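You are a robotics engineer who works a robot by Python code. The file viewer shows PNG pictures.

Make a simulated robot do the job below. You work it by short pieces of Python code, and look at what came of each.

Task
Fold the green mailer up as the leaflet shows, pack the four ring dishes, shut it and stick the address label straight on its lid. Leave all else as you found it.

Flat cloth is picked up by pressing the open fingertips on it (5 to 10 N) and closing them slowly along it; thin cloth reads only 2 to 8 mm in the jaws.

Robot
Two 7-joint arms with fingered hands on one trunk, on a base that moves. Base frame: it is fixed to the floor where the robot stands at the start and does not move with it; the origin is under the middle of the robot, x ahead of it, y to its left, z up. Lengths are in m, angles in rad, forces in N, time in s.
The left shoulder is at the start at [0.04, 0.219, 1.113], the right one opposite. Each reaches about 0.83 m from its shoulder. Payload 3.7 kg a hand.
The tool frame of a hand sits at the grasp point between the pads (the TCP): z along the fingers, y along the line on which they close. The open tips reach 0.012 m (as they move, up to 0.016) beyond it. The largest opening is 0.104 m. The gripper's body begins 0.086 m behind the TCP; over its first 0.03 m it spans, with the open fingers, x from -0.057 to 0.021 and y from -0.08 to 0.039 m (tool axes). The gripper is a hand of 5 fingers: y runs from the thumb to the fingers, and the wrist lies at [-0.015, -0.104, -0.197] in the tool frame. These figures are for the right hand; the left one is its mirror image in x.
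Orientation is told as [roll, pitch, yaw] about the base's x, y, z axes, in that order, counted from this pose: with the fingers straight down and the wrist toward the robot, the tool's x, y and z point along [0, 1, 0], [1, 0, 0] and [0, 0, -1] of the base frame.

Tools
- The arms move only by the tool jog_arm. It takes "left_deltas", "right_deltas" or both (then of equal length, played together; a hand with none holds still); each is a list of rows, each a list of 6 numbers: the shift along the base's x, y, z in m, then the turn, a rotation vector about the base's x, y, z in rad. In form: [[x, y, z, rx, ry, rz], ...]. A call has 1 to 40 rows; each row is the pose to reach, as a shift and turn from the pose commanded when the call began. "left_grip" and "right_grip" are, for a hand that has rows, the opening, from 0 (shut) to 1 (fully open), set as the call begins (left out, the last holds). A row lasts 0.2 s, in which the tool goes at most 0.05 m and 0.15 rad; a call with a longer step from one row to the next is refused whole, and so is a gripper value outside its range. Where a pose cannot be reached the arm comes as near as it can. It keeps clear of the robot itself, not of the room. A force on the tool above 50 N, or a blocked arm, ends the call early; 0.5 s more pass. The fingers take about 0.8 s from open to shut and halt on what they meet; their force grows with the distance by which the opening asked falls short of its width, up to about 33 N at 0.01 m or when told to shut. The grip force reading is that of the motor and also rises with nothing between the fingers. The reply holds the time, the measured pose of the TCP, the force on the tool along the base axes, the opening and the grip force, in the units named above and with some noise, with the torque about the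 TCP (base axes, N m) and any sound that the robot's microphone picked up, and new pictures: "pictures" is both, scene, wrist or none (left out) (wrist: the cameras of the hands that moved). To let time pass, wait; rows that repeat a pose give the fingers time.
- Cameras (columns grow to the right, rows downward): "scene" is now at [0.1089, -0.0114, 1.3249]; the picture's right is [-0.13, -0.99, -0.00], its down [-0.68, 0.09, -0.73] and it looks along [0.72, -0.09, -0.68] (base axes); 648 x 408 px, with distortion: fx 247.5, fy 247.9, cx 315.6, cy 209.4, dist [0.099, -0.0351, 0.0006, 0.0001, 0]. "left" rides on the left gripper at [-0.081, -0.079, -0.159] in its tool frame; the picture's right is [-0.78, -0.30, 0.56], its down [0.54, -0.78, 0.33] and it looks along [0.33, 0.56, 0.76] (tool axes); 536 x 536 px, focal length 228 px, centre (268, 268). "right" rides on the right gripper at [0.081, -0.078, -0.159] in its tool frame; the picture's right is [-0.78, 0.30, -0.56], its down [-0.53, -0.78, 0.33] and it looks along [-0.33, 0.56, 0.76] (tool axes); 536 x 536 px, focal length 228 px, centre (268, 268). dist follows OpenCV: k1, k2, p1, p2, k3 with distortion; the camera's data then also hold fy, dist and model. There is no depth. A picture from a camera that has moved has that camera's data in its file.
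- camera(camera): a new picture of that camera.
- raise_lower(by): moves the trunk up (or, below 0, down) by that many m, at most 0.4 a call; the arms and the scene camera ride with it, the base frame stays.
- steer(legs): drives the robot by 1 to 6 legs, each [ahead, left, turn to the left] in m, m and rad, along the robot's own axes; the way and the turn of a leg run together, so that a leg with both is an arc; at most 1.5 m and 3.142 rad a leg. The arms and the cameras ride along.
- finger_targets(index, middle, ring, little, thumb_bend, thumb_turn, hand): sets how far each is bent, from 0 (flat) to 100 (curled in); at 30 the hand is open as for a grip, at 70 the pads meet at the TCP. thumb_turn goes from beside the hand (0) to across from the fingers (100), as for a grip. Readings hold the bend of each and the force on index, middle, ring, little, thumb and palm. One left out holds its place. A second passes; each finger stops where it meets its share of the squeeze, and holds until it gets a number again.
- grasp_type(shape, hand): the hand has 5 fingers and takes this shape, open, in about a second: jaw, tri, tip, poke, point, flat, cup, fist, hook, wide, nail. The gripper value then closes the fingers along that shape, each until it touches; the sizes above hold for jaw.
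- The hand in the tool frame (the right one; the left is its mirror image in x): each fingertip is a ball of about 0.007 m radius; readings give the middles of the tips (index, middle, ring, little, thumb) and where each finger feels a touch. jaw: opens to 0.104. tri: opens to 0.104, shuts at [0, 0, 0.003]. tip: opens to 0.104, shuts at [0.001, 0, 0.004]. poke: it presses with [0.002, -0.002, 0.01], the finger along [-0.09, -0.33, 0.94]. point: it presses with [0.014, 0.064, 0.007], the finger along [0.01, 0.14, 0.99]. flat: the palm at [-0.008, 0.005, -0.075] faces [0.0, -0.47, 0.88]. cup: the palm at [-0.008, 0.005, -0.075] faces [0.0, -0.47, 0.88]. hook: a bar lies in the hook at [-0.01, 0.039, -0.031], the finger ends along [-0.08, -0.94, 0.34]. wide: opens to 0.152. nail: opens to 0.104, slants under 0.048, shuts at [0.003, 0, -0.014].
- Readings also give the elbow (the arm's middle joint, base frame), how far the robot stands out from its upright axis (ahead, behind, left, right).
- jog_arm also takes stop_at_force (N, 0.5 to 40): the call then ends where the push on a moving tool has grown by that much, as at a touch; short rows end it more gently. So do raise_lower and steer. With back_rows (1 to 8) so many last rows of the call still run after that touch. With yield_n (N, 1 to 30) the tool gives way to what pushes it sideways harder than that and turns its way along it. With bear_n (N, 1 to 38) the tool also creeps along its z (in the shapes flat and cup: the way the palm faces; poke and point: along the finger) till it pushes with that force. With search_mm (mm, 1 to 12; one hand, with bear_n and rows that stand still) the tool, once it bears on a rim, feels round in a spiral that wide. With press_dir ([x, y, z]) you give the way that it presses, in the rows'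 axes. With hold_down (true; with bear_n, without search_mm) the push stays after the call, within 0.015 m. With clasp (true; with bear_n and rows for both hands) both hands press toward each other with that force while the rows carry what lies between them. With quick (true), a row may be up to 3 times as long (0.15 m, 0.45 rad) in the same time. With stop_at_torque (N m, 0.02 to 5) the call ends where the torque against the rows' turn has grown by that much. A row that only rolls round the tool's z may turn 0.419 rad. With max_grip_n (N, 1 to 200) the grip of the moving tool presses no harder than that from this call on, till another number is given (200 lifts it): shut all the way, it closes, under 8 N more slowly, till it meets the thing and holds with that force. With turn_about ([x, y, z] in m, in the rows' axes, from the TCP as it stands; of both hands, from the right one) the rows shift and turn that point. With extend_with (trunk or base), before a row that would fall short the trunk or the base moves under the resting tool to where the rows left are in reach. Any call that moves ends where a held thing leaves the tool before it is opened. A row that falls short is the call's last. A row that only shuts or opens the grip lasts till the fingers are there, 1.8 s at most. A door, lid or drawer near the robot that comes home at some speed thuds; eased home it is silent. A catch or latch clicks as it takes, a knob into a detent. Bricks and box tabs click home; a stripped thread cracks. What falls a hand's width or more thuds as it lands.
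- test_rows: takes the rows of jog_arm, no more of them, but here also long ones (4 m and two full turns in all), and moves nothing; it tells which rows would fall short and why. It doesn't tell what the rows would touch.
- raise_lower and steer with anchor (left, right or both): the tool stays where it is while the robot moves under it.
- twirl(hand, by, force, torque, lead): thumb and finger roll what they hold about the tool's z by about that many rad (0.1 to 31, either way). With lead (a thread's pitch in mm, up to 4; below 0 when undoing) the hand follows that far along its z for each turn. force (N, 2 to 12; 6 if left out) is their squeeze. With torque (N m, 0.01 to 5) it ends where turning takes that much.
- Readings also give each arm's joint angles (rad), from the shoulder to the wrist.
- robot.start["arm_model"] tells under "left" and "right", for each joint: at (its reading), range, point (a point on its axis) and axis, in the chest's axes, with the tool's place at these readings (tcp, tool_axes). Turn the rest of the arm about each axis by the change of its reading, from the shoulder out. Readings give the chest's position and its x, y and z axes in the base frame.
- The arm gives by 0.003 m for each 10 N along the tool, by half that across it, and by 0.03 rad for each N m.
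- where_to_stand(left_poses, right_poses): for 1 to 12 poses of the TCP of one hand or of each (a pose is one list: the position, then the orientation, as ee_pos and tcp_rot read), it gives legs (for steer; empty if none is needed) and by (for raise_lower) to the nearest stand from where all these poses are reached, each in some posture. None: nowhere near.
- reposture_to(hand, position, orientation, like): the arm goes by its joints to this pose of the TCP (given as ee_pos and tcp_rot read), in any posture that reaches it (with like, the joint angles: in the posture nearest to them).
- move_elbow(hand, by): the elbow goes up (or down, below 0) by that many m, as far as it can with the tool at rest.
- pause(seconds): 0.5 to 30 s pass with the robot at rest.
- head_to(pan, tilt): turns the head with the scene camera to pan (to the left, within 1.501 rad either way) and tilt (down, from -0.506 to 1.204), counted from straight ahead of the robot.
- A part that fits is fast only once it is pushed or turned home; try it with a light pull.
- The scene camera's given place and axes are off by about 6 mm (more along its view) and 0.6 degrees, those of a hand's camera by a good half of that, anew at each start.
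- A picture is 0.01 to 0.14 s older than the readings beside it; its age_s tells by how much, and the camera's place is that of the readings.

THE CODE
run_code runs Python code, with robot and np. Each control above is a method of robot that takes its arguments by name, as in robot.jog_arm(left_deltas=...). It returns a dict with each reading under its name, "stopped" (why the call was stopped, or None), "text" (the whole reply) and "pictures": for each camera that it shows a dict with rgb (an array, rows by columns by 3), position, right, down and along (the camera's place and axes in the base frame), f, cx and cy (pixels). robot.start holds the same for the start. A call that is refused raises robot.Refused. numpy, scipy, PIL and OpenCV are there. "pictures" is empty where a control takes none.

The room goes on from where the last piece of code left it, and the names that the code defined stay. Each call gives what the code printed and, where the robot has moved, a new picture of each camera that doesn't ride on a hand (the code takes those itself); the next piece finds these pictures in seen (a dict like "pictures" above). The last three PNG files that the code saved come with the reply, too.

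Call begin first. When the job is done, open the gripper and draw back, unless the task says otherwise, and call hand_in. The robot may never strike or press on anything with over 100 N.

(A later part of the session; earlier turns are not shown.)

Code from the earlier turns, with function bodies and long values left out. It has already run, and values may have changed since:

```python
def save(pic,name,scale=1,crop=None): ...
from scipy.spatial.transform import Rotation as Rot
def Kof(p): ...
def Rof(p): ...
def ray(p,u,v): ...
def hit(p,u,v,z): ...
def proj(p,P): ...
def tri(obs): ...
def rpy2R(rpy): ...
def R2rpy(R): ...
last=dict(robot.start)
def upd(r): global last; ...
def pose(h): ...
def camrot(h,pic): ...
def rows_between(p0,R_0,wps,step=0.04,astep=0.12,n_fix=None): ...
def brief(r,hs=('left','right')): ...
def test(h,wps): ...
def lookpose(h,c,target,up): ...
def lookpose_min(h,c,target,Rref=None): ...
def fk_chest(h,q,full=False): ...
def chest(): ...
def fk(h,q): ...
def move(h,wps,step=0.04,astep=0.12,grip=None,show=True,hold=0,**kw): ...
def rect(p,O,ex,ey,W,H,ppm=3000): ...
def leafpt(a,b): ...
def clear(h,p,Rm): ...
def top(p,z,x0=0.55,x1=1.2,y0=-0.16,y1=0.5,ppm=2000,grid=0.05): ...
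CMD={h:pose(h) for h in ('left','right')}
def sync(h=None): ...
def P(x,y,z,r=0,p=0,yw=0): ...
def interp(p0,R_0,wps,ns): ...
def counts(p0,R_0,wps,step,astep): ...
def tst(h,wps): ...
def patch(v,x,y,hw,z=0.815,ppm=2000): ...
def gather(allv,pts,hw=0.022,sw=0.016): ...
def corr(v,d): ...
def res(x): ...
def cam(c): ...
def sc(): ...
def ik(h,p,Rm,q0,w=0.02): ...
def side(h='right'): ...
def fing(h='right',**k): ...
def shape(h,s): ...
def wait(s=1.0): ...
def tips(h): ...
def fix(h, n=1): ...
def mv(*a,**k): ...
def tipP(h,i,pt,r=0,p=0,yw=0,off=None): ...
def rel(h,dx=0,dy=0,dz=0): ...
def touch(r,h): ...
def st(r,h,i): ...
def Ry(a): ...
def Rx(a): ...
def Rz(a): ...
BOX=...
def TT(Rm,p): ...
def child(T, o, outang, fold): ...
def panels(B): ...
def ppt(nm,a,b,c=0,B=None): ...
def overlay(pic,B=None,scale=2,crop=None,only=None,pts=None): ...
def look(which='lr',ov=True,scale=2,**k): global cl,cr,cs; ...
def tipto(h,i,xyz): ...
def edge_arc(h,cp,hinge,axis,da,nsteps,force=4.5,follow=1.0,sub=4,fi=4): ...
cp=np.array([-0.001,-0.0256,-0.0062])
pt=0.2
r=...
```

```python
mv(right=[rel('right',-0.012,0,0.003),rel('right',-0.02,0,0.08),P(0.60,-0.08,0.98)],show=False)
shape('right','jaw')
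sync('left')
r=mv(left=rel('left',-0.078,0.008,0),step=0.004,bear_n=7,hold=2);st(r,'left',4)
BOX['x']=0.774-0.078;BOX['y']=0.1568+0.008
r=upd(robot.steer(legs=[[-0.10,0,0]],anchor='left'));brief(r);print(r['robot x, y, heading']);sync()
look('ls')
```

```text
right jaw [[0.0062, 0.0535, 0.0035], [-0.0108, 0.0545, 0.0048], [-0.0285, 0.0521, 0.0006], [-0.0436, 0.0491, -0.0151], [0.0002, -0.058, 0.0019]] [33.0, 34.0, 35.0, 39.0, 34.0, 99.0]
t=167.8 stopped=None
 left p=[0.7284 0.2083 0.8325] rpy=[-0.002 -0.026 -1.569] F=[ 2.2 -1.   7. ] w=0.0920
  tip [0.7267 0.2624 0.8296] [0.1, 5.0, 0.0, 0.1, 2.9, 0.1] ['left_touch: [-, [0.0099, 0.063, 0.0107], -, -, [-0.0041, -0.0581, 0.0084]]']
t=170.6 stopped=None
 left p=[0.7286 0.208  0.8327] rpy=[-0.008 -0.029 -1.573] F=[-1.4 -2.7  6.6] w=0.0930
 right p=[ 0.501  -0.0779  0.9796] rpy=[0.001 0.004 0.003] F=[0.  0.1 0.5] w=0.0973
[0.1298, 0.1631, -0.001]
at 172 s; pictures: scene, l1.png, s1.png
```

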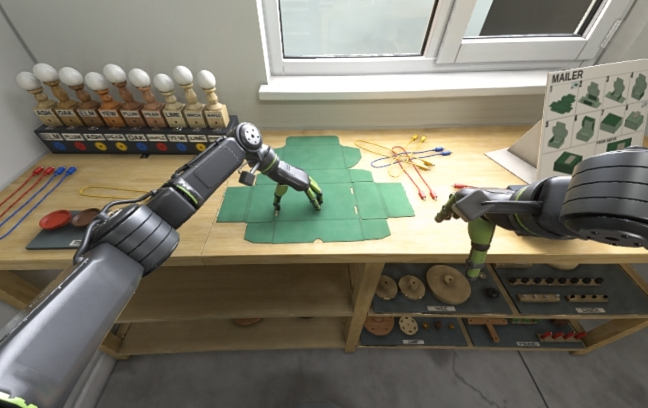

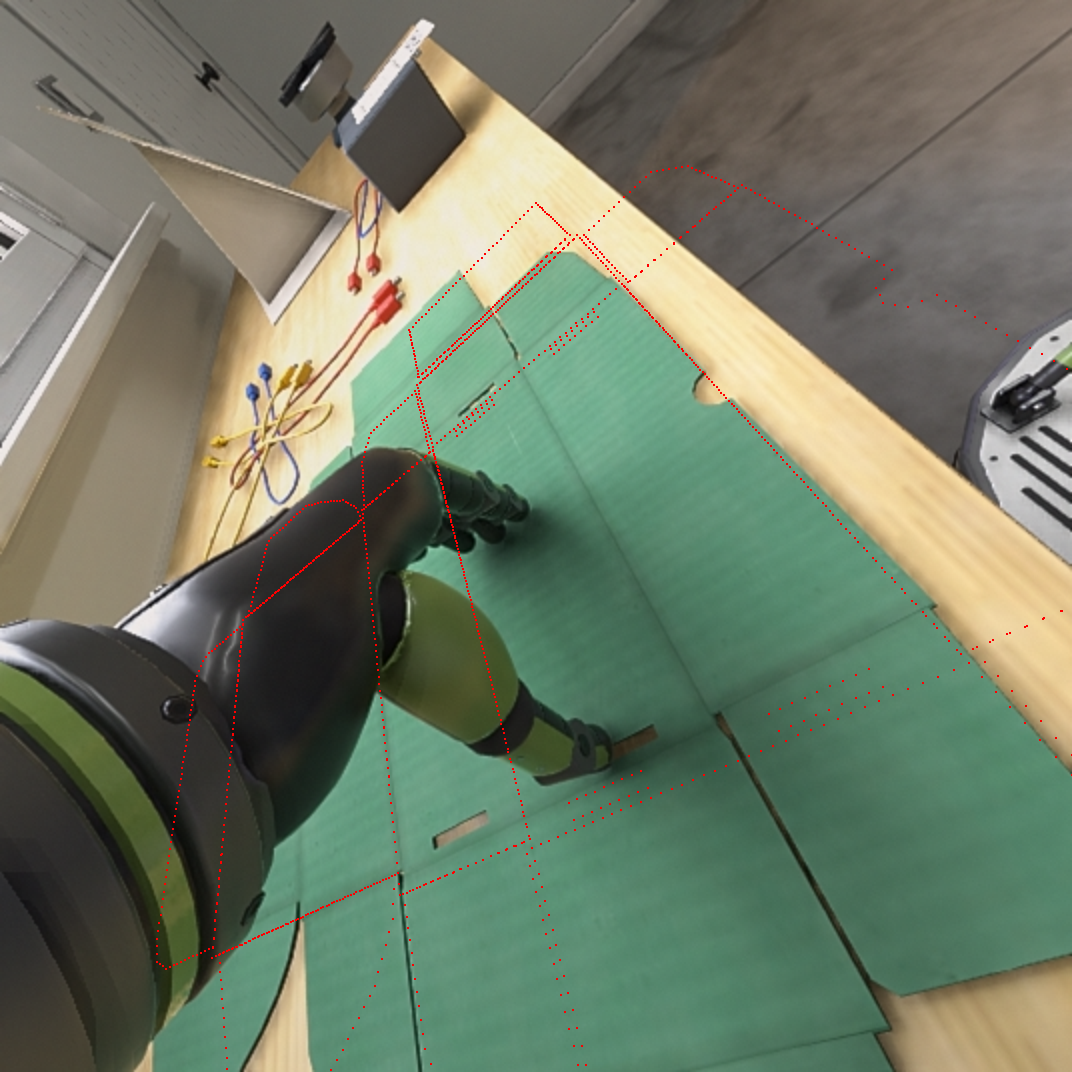

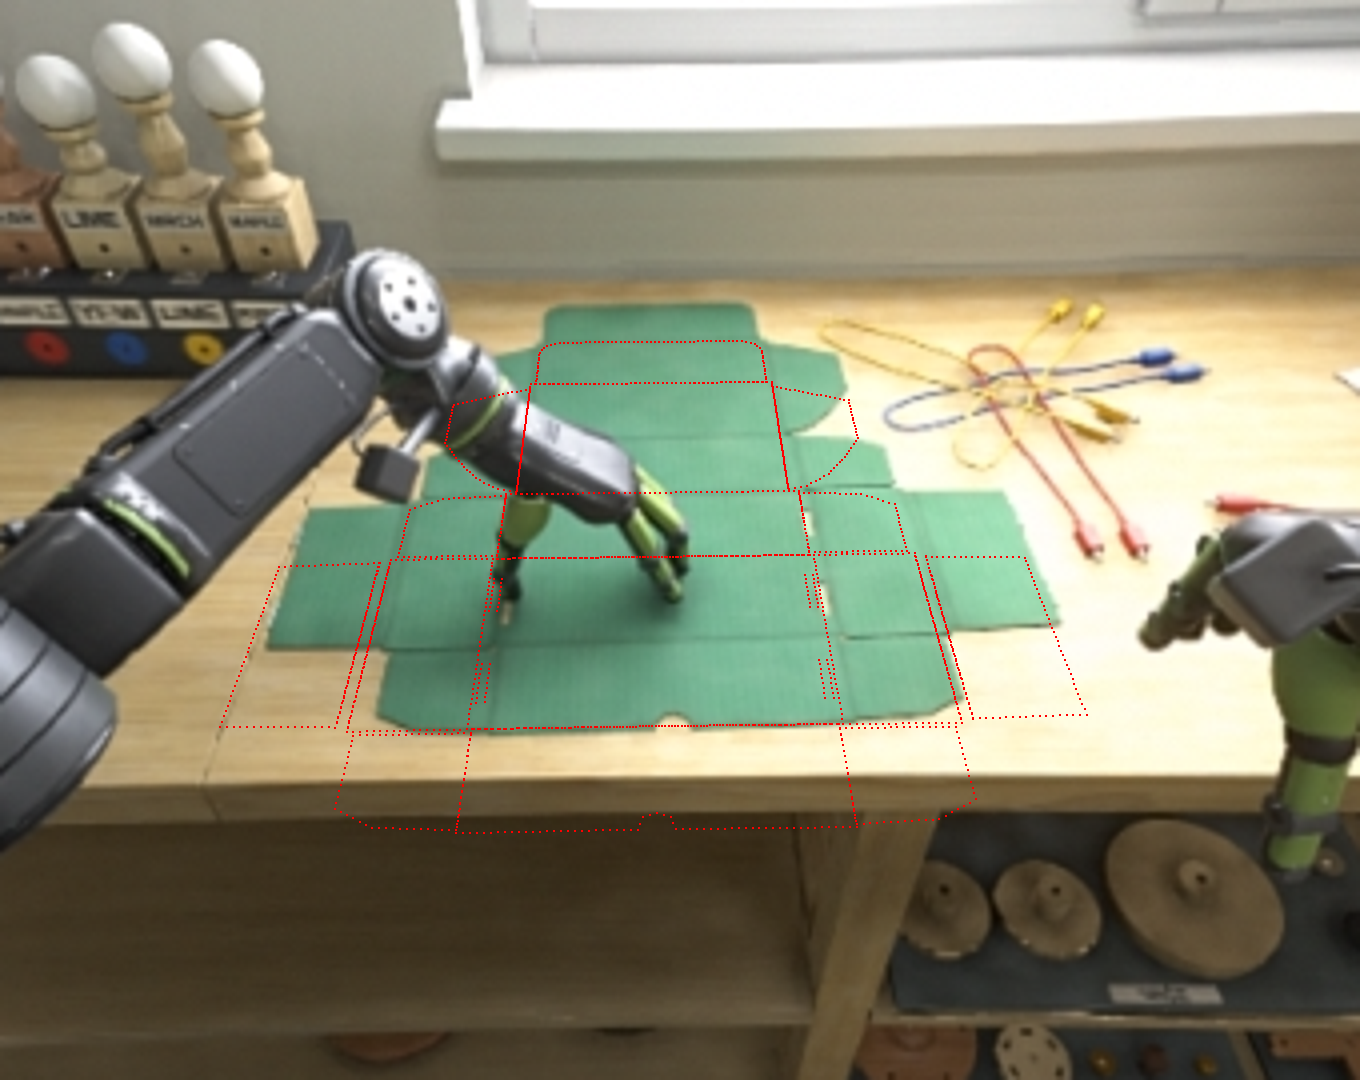

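```python
BOX['x']=0.774;BOX['y']=0.1558;BOX['yaw']=0.015
mv(left=[rel('left',0,0,0.08),P(0.66,0.32,0.96,0,0,-0.5)],show=False)
shape('left','flat');shape('right','flat');wait(1)
print(last['left_fingertips'],last['right_fingertips'])
yl,yr=0.156+0.08,0.156-0.08
mv(left=tipP('left',1,[0.79,yl,0.86],0,0,-0.5),right=tipP('right',1,[0.79,yr,0.86],0,0,0.5),hold=1)
for h,y,yw in (('left',yl,-0.5),('right',yr,0.5)):
    r=mv(**{h:tipP(h,1,[0.79,y,0.82],0,0,yw)},step=0.003,stop_at_force=2.5);st(r,h,1)
```

```text
left flat [[-0.0116, 0.0934, -0.0213], [0.01, 0.1014, -0.0145], [0.032, 0.0949, -0.0203], [0.0545, 0.0719, -0.0317], [-0.0485, 0.0514, -0.0449]] [1.0, 4.0, 2.0, 4.0, 32.0, 9.0]
right flat [[0.0114, 0.093, -0.0208], [-0.0114, 0.104, -0.017], [-0.0318, 0.0935, -0.0189], [-0.0534, 0.0726, -0.0315], [0.0461, 0.0532, -0.0444]] [1.0, 1.0, 4.0, 6.0, 33.0, 16.0]
[[-0.0114, 0.0938, -0.0208], [0.0117, 0.1059, -0.0192], [0.0324, 0.0978, -0.0242], [0.0558, 0.0767, -0.0384], [-0.0407, 0.0554, -0.0466]] [[0.0114, 0.093, -0.0208], [-0.011, 0.1057, -0.0186], [-0.0327, 0.0966, -0.0243], [-0.0551, 0.0745, -0.0339], [0.0408, 0.0566, -0.0474]]
t=182.8 stopped=None
 left p=[0.6911 0.2775 0.8398] rpy=[ 0.002 -0.002 -0.502] F=[ 0.2  0.3 -0.5] w=0.0000
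 right p=[0.6918 0.0358 0.8389] rpy=[-0.001 -0.002  0.499] F=[ 0.1  0.9 -0.4] w=0.0003
t=186.1 stopped=stopped in row 14 (left hand): the force on the tool changed by as much as was asked
 left p=[0.6939 0.2757 0.8067] rpy=[ 0.003 -0.012 -0.502] F=[-0.3  0.9  0.8] w=0.0000
  tip [0.792  0.2349 0.8271] [0.0, 1.1, 0.0, 0.1, 0.0, 0.0] ['left_touch: [-, [0.0111, 0.1059, -0.0141], -, -, -]']
t=189.2 stopped=stopped in row 13 (right hand): the force on the tool changed by as much as was asked
 right p=[0.6928 0.0352 0.8071] rpy=[ 0.    -0.008  0.499] F=[-1.1  0.3  1.3] w=0.0003
  tip [0.7921 0.0762 0.8288] [0.2, 0.9, 0.1, 0.1, 0.1, 0.1] ['right_touch: [-, [-0.0108, 0.1072, -0.0146], -, -, -]']
at 189 s; pictures: scene
```

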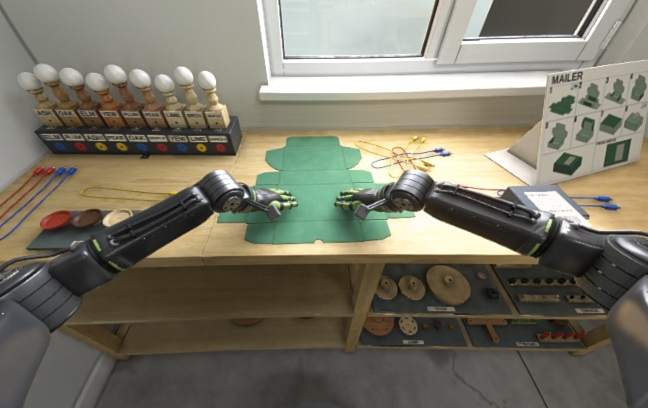

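```python
r=mv(left=CMD['left'],right=CMD['right'],hold=5,bear_n=3.5,press_dir=[0,0,-1]);st(r,'left',1);st(r,'right',1)
r=mv(left=rel('left',-0.03,0.002),right=rel('right',-0.03,0.002),step=0.003,bear_n=3.5,press_dir=[0,0,-1]);st(r,'left',1);st(r,'right',1)
BOX['x']-=0.03;BOX['y']+=0.002
look('s')
```

```text
t=190.9 stopped=None
 left p=[0.6928 0.2758 0.8077] rpy=[ 0.004 -0.015 -0.502] F=[-0.6  0.6  3.2] w=0.0000
 right p=[0.6929 0.0355 0.8076] rpy=[-0.001 -0.012  0.497] F=[0.2 0.1 2.7] w=0.0003
  tip [0.7915 0.2357 0.8293] [0.3, 2.4, 0.1, 0.0, 0.0, 0.0] ['left_touch: [-, [0.0114, 0.1058, -0.0143], -, -, -]']
  tip [0.7908 0.0773 0.8283] [0.0, 2.9, 0.1, 0.1, 0.0, 0.1] ['right_touch: [-, [-0.0101, 0.1052, -0.0152], -, -, -]']
t=193.6 stopped=None
 left p=[0.6646 0.277  0.8068] rpy=[ 0.007 -0.021 -0.499] F=[2.2 0.  3.9] w=0.0959
 right p=[0.6638 0.0383 0.8051] rpy=[ 0.001 -0.018  0.497] F=[ 0.9 -0.8  3.3] w=0.0003
  tip [0.7632 0.2372 0.8291] [0.0, 4.1, 0.1, 0.0, 0.1, 0.0] ['left_touch: [-, [0.0104, 0.1061, -0.0156], -, -, -]']
  tip [0.7625 0.0795 0.8267] [0.1, 4.0, 0.0, 0.0, 0.0, 0.0] ['right_touch: [-, [-0.0105, 0.1054, -0.0151], -, -, -]']
at 194 s; pictures: scene, s1.png
```

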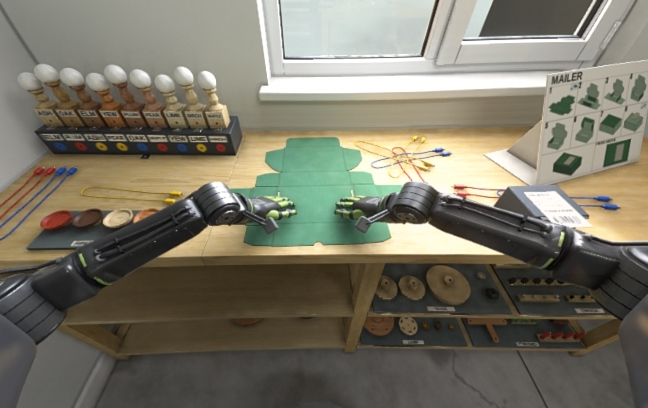

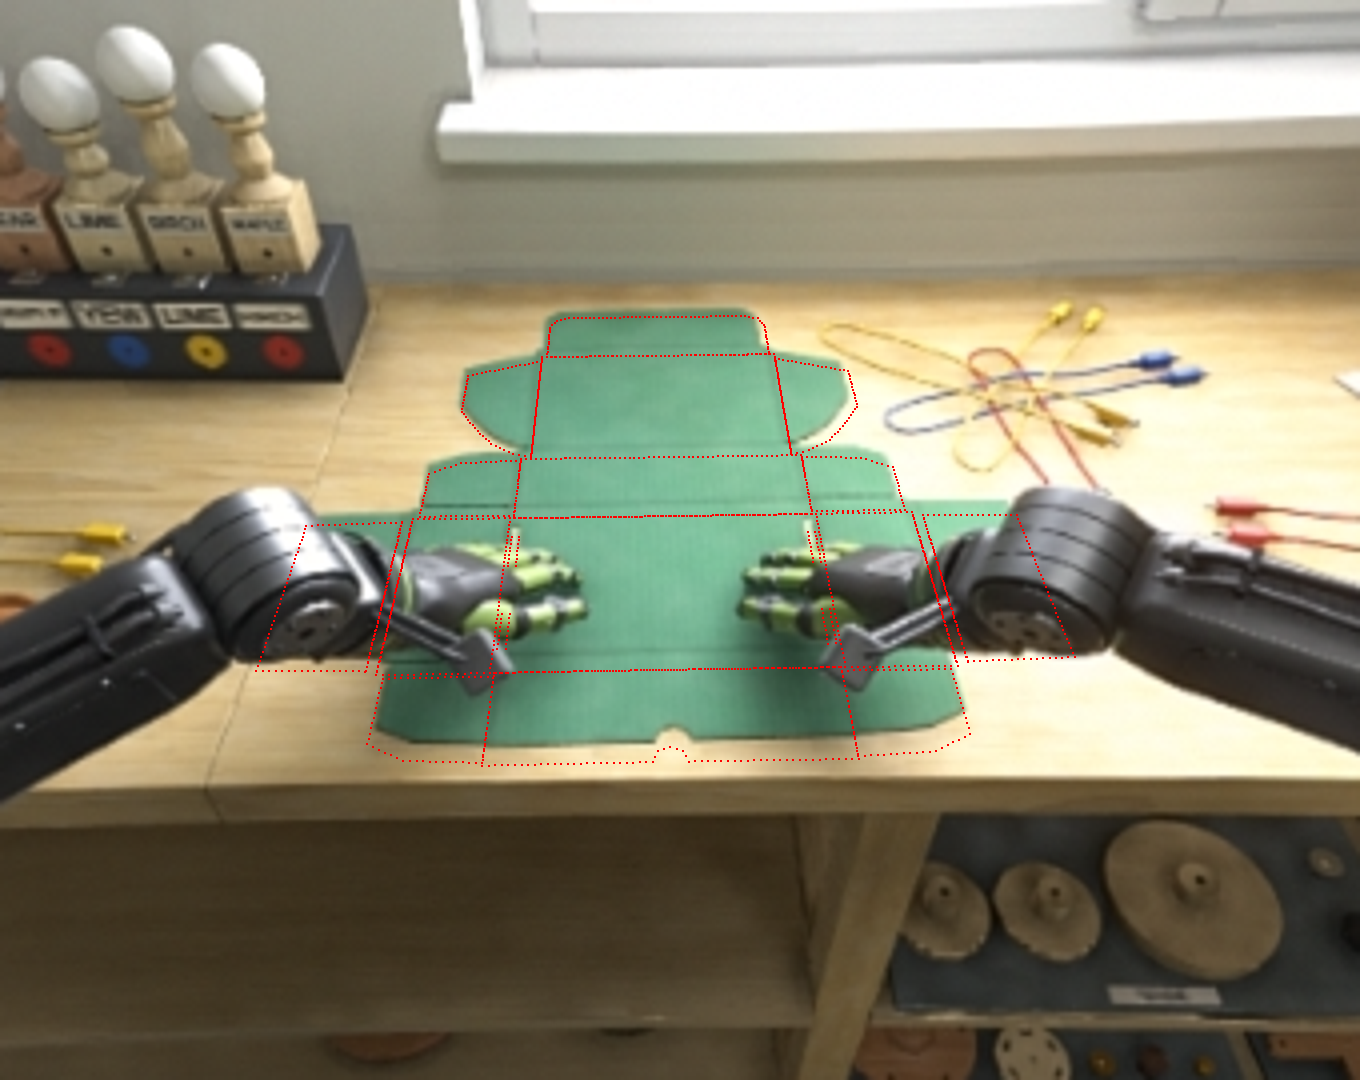

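```python
mv(left=rel('left',0,0,0.07),right=rel('right',0,0,0.07),show=False)
shape('left','point');shape('right','point');wait(1)
BOX['x']=0.762;BOX['y']=0.159;BOX['yaw']=0.022
pl=ppt('bL',0.035,-0.073);pr=ppt('bR',0.035,0.073);print(pl,pr)
mv(left=tipP('left',0,[pl[0]+0.016,pl[1],0.88]),right=tipP('right',0,[pr[0]+0.016,pr[1],0.88]),hold=1)
look('s',pts=[[pl[0]+0.016,pl[1],0.82],[pr[0]+0.016,pr[1],0.82]])
look('lr',pts=[[pl[0]+0.016,pl[1],0.82],[pr[0]+0.016,pr[1],0.82]],scale=1.5)
```

```text
left point [[-0.0133, 0.0643, -0.0007], [0.0096, -0.0086, -0.0517], [0.0248, -0.0112, -0.0569], [0.0376, -0.0115, -0.0601], [-0.0188, 0.0318, -0.0259]] [28.0, 96.0, 97.0, 96.0, 98.0, 58.0]
right point [[0.0145, 0.0643, -0.0015], [-0.0102, -0.0069, -0.0527], [-0.0249, -0.0112, -0.057], [-0.0377, -0.0113, -0.0613], [0.0182, 0.0336, -0.0274]] [27.0, 97.0, 96.0, 96.0, 97.0, 60.0]
[0.8298 0.395  0.8215] [ 0.8401 -0.0738  0.8215]
t=199.0 stopped=None
 left p=[0.782  0.4109 0.8781] rpy=[ 0.     0.014 -0.001] F=[-0.2  0.3  0.2] w=0.0001
 right p=[ 0.7892 -0.0912  0.8774] rpy=[-0.004  0.017  0.   ] F=[-0.9  0.7  0.7] w=0.0963
at 199 s; pictures: scene, s1.png, l1.png, r1.png
```

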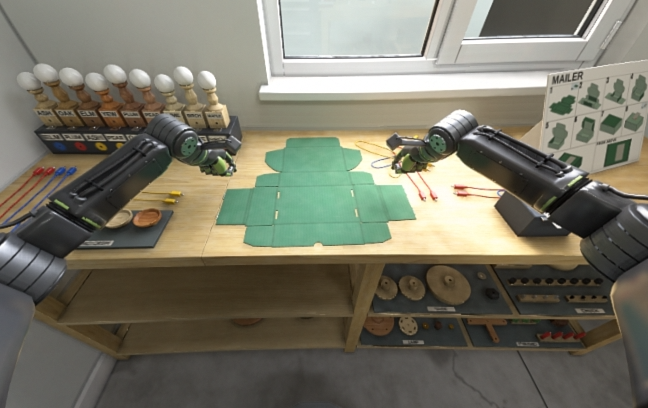

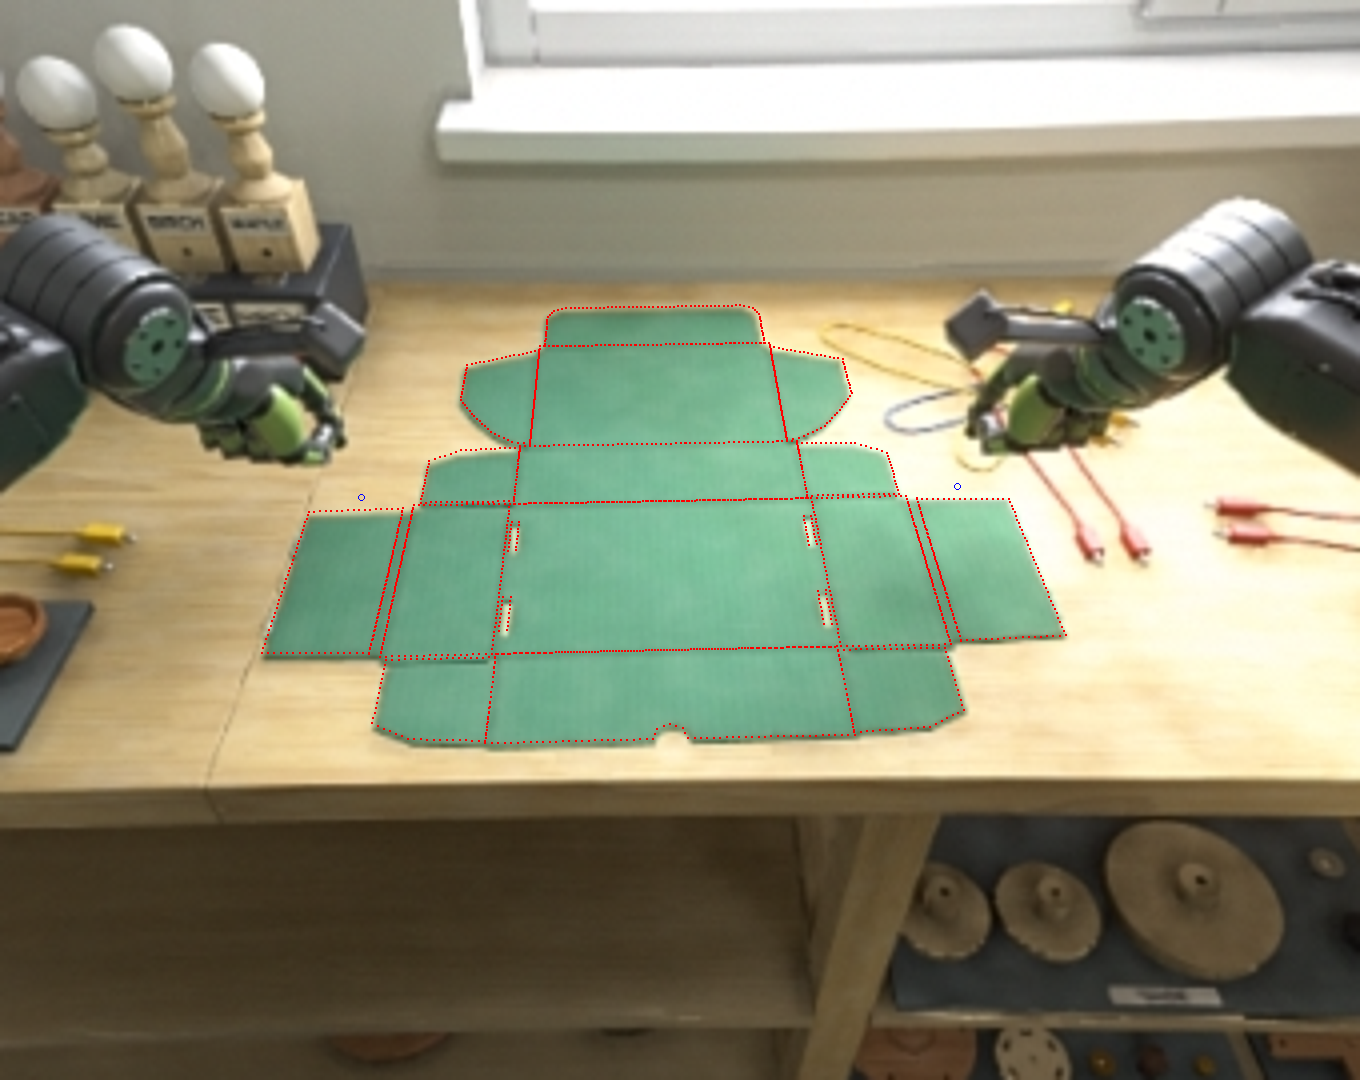

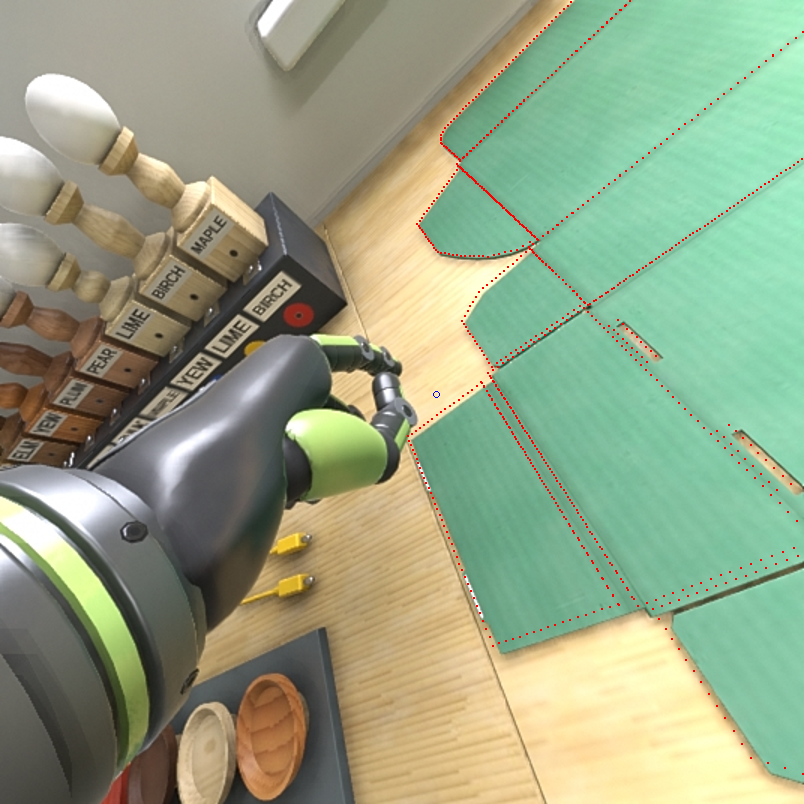

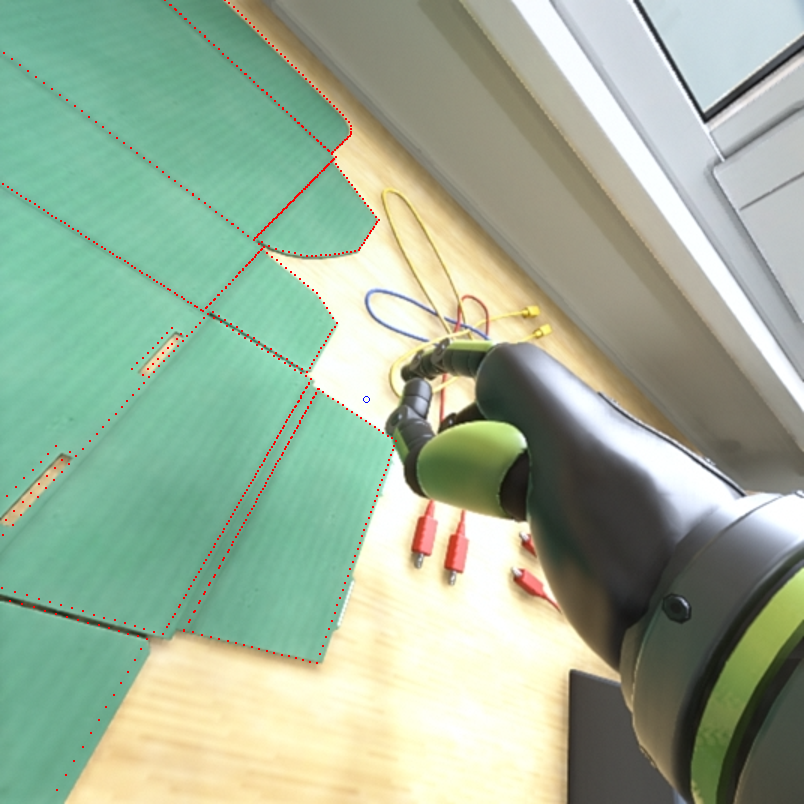

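```python
def down(h,z,i,force=2.5,step=0.003):
    r=mv(**{h:tipto(h,i,[None,None,z])},step=step,stop_at_force=force,show=False);st(r,h,i);return r
mv(left=tipP('left',0,[0.842,0.39,0.845]),right=tipP('right',0,[0.850,-0.068,0.845]),hold=1,show=False)
down('left',0.82,0);down('right',0.82,0)
r=mv(left=tipto('left',0,[0.765,0.39,None]),right=tipto('right',0,[0.765,-0.068,None]),step=0.004,bear_n=2,press_dir=[0,0,-1],hold=1);st(r,'left',0);st(r,'right',0)
BOX.update(x=0.695,y=0.159,yaw=0)
look('s');look('lr',scale=1.5)
```

```text
tip [0.8407 0.3892 0.8264] [1.1, 0.1, 0.1, 0.0, 0.0, 0.0] ['left_touch: [[-0.0139, 0.0616, 0.0056], -, -, -, -]']
  tip [ 0.8449 -0.0698  0.8252] [1.9, 0.2, 0.0, 0.0, 0.0, 0.0] ['right_touch: [[0.0139, 0.0621, 0.0069], -, -, -, -]']
t=208.7 stopped=None
 left p=[0.7033 0.4045 0.8257] rpy=[-0.004  0.007 -0.001] F=[ 1.5 -0.1  2.3] w=0.0000
 right p=[ 0.7036 -0.0834  0.8258] rpy=[-0.001  0.013  0.   ] F=[1.  0.3 0.9] w=0.0960
  tip [0.7657 0.3903 0.8248] [2.6, 0.1, 0.0, 0.0, 0.1, 0.0] ['left_touch: [[-0.0138, 0.063, 0.0053], -, -, -, -]']
  tip [ 0.7648 -0.0693  0.825 ] [1.4, 0.0, 0.1, 0.1, 0.1, 0.0] ['right_touch: [[0.015, 0.0612, 0.0044], -, -, -, -]']
at 209 s; pictures: scene, s1.png, l1.png, r1.png
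```

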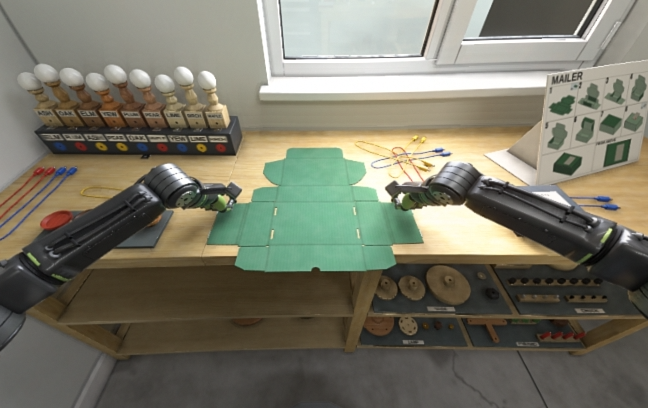

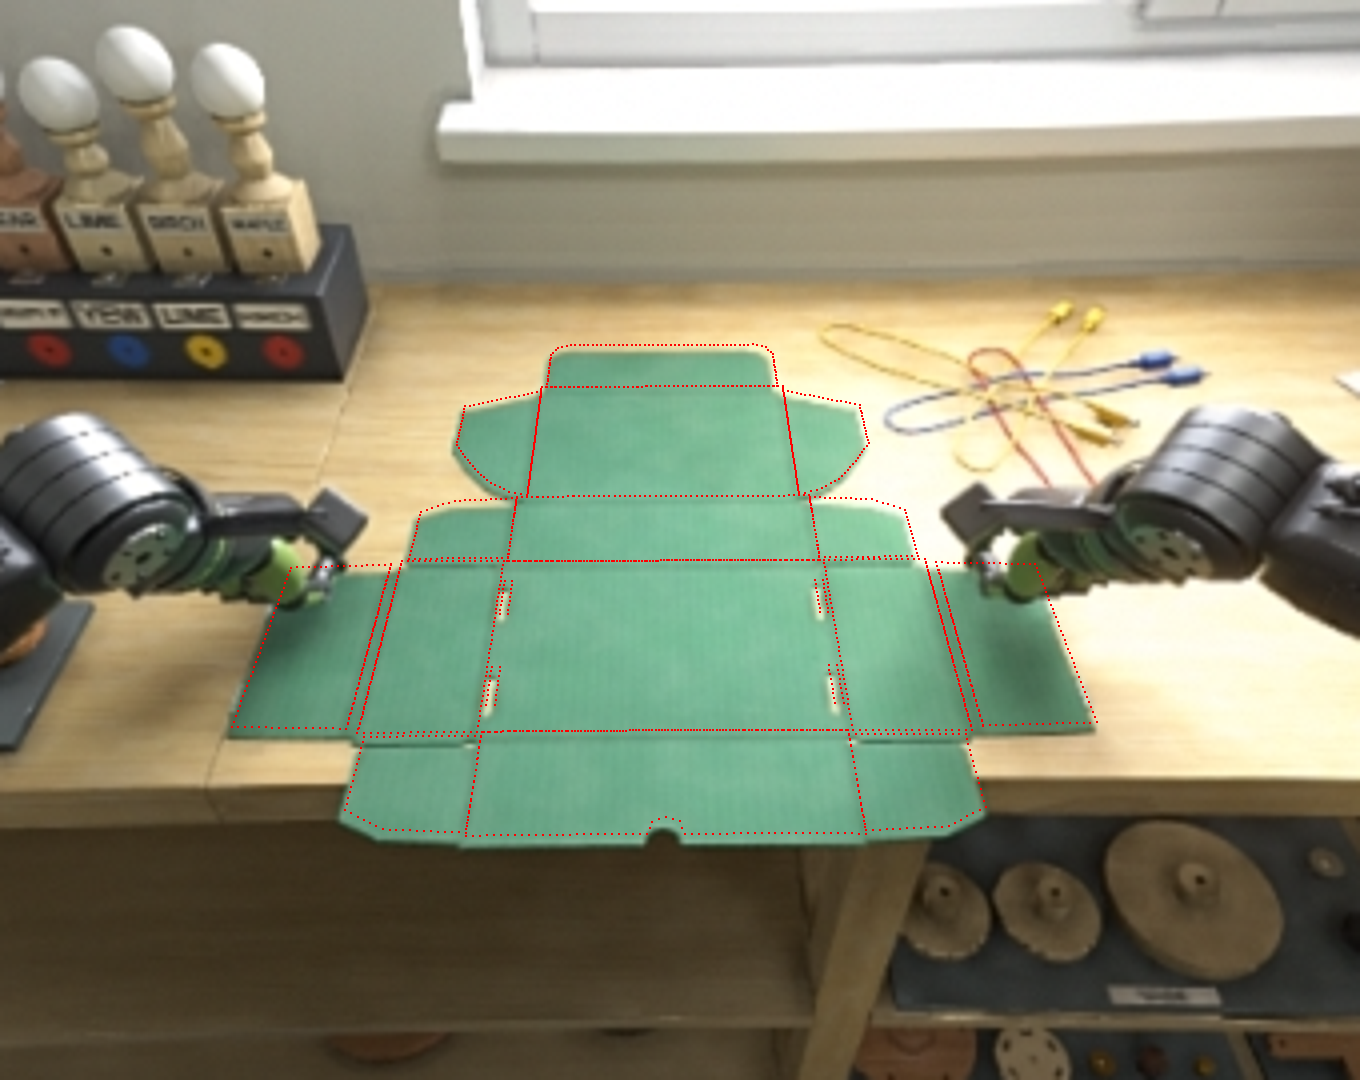

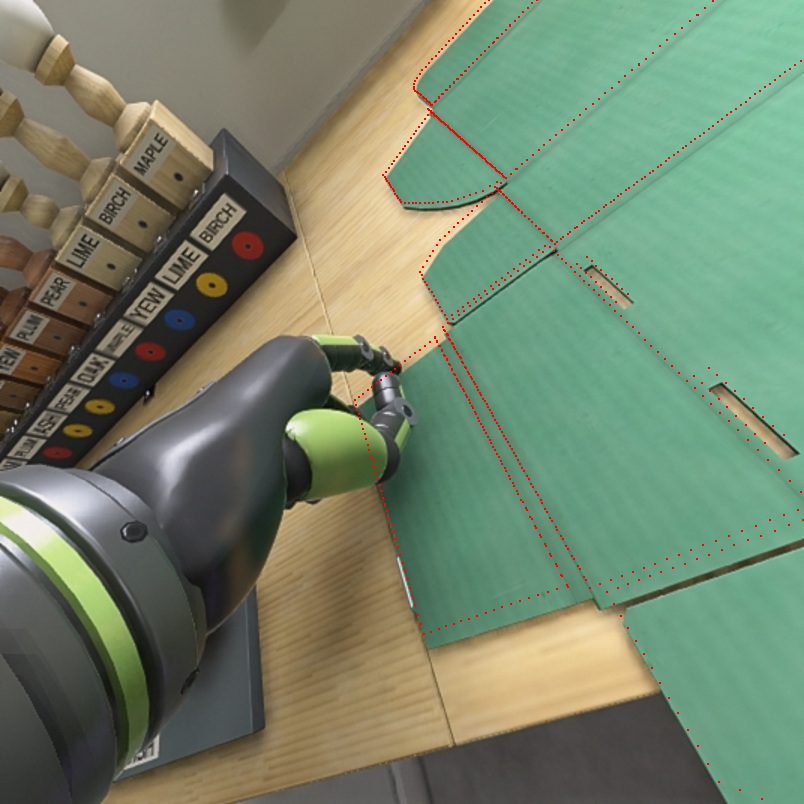

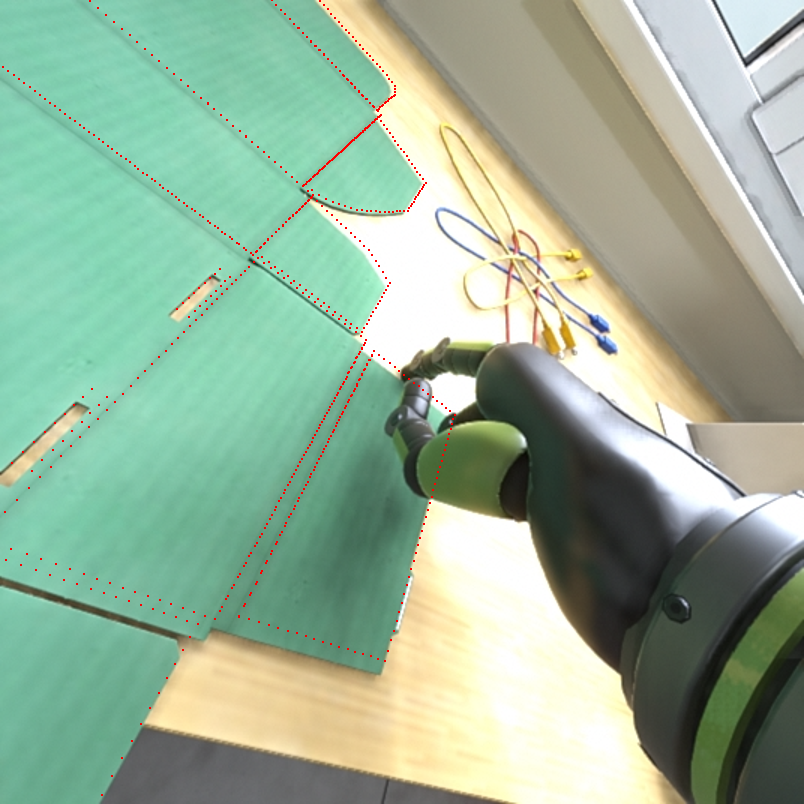

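```python
BOX.update(x=0.689,y=0.1605,yaw=0.002)
mv(left=[rel('left',0.008,0,0.002),rel('left',0.008,0,0.1)],right=[rel('right',0.008,0,0.002),rel('right',0.008,0,0.1)],step=0.02,show=False)
shape('left','jaw');shape('right','jaw')
mv(left=P(0.725,0.208,0.87,0,-0.035,-1.57),right=P(0.55,-0.02,0.98,0,-0.3,0),lg=1.0,hold=1)
down('left',0.815,1,3)
r=mv(left=CMD['left'],hold=8,bear_n=10,hold_down=True);st(r,'left',4)
fing('right',index=0,middle=0,ring=0,little=0,thumb_bend=50,thumb_turn=100);wait(1.5);print(last['right_fingertips'])
def Fpose(th,rho,pitch,y=0.085,off=0.009,h='right',i=4):
    B=dict(BOX,F=th);c=ppt('F',rho,0,-off,B);c[1]=y;return tipP(h,i,c,0,pitch,0)
pre=[tipP('right',4,[0.47,0.085,0.90],0,-1.0,0),tipP('right',4,[0.50,0.085,0.795],0,-1.3,0),tipP('right',4,[0.558,0.085,0.795],0,-1.3,0)]
arc=[Fpose(t,0.055,-1.3+t/130*1.4) for t in range(0,131,10)]
tst('right',pre+arc)
```

```text
left jaw [[-0.0067, 0.0588, 0.0029], [0.0115, 0.0509, 0.0042], [0.0284, 0.0517, 0.0019], [0.0434, 0.0476, -0.0146], [-0.0008, -0.0541, 0.0032]] [31.0, 36.0, 35.0, 41.0, 34.0, 96.0]
right jaw [[0.0067, 0.0581, 0.0026], [-0.0116, 0.0554, 0.0037], [-0.0272, 0.0494, 0.0019], [-0.044, 0.0476, -0.0143], [0.0015, -0.0547, 0.0033]] [30.0, 33.0, 37.0, 41.0, 33.0, 97.0]
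t=215.9 stopped=None
 left p=[0.7239 0.2072 0.8707] rpy=[ 0.001 -0.036 -1.571] F=[ 0.4  0.7 -0.6] w=0.0965
 right p=[ 0.5542 -0.0196  0.9778] rpy=[ 0.    -0.285 -0.003] F=[ 0.9 -0.5 -0.7] w=0.0959
   >> ['right hand out of reach, approached as far as the arm can: row 14 (row 14: joint 4 at its end (1 is at the shoulder); short by 0.004 m and 0.0 rad)', ]
  tip [0.7342 0.1487 0.8303] [0.0, 0.4, 0.0, 0.1, 1.0, 0.0] ['left_touch: [-, [0.0084, 0.0618, 0.0113], -, -, [0.0001, -0.0595, 0.0079]]']
t=221.8 stopped=None
 left p=[0.7235 0.2081 0.8323] rpy=[ 0.002 -0.034 -1.574] F=[-1.4  2.  11.3] w=0.0942
  tip [0.724  0.267  0.8284] [0.0, 4.6, 0.0, 0.0, 6.1, 0.1] ['left_touch: [-, [0.0093, 0.0619, 0.0116], -, -, [-0.0022, -0.0629, 0.0068]]']
right [[0.0102, 0.0771, -0.0068], [-0.0097, 0.1018, -0.0158], [-0.0322, 0.0969, -0.0241], [-0.0506, 0.0683, -0.0291], [-0.0003, -0.0346, 0.0032]] [16.0, 3.0, 1.0, 10.0, 38.0, 100.0] [0.0, 0.0, 0.0, 0.0, 0.0, 0.1]
[[0.0122, 0.096, -0.0236], [-0.0119, 0.1064, -0.0193], [-0.033, 0.0969, -0.0245], [-0.0528, 0.0765, -0.0362], [-0.001, -0.0411, 0.0043]]
right hand would fall short: row 1, 2, 3, 4, 5, 6, 7, 8, 9, 10, 11, 12, 13, 14 (row 1: joint 4 at its end (1 is at the shoulder); short by 0.025 m and 0.14 rad; another posture of the arm reaches the last pose; with extend_with the robot looks for a place from which the rows are in reach)
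at 225 s; pictures: scene
```

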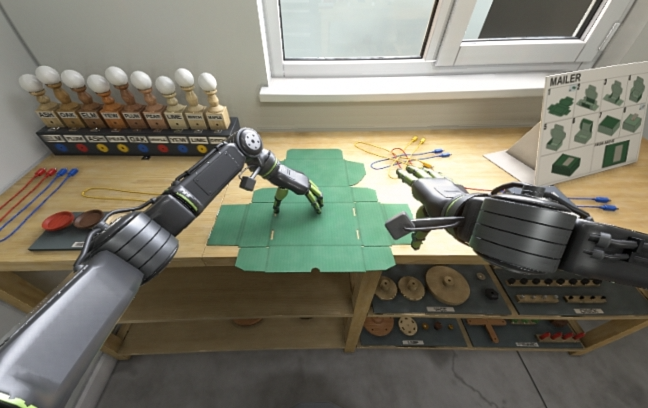

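```python
p0=-1.1
pre=[tipP('right',4,[0.51,0.02,0.90],0,-0.25,0),tipP('right',4,[0.505,0.05,0.81],0,-0.5,0),tipP('right',4,[0.515,0.085,0.79],0,p0,0),tipP('right',4,[0.555,0.085,0.795],0,p0,0)]
arc=[Fpose(t,0.057,p0+t/130*1.2) for t in range(0,131,10)]
tst('right',pre);tst('right',pre+arc)
```

```text
every row is in reach
every row is in reach
at 228 s; pictures: scene
```

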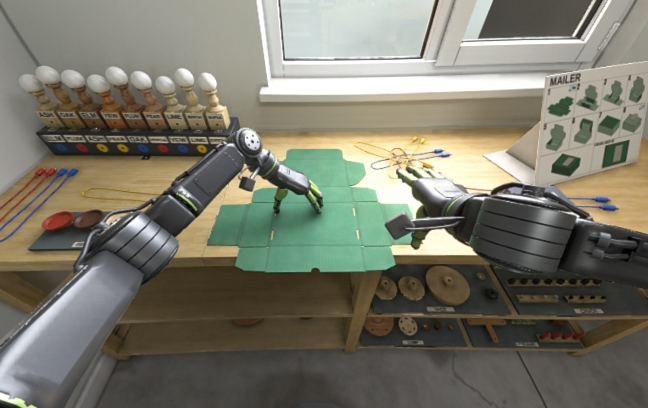

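```python
sync('right')
mv(right=pre[:3],hold=1);r=mv(right=pre[3],step=0.01,hold=1);st(r,'right',4)
for k in (1,3,5):
    r=mv(right=arc[max(0,k-1):k+1],step=0.004,hold=3);st(r,'right',4)
BOX['F']=52
look('ls');look('r',scale=1.5)
```

```text
t=232.2 stopped=None
 right p=[0.5311 0.0868 0.8276] rpy=[-0.003 -1.104  0.002] F=[-0.6  0.2  0. ] w=0.1297
t=233.8 stopped=None
 right p=[0.5692 0.0858 0.8344] rpy=[-0.002 -1.102  0.003] F=[-0.1  0.1  0.2] w=0.1300
  tip [0.5531 0.0837 0.7926] [0.1, 0.0, 0.1, 0.1, 0.1, 0.0] []
t=236.7 stopped=None
 right p=[0.5724 0.0852 0.8597] rpy=[-0.007 -1.011  0.011] F=[-1.5 -1.3 -2.6] w=0.1378
  tip [0.545  0.0934 0.8117] [0.1, 0.0, 0.0, 0.0, 2.2, 0.0] ['right_touch: [-, -, -, -, [0.0069, -0.0368, -0.016]]']
t=239.0 stopped=None
 right p=[0.5815 0.0864 0.8748] rpy=[ 0.    -0.822  0.003] F=[-2.9 -1.6 -2. ] w=0.1399
  tip [0.5447 0.0941 0.8317] [0.1, 0.0, 0.0, 0.0, 3.8, 0.0] ['right_touch: [-, -, -, -, [0.0056, -0.0394, -0.0169]]']
t=241.5 stopped=None
 right p=[0.5959 0.0863 0.8875] rpy=[ 0.001 -0.636  0.01 ] F=[-5.4 -3.1 -2.5] w=0.1418
  tip [0.5493 0.0924 0.8518] [0.1, 0.0, 0.0, 0.1, 6.0, 0.0] ['right_touch: [-, -, -, -, [0.0053, -0.041, -0.0175]]']
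at 243 s; pictures: scene, l1.png, s1.png, r1.png
```

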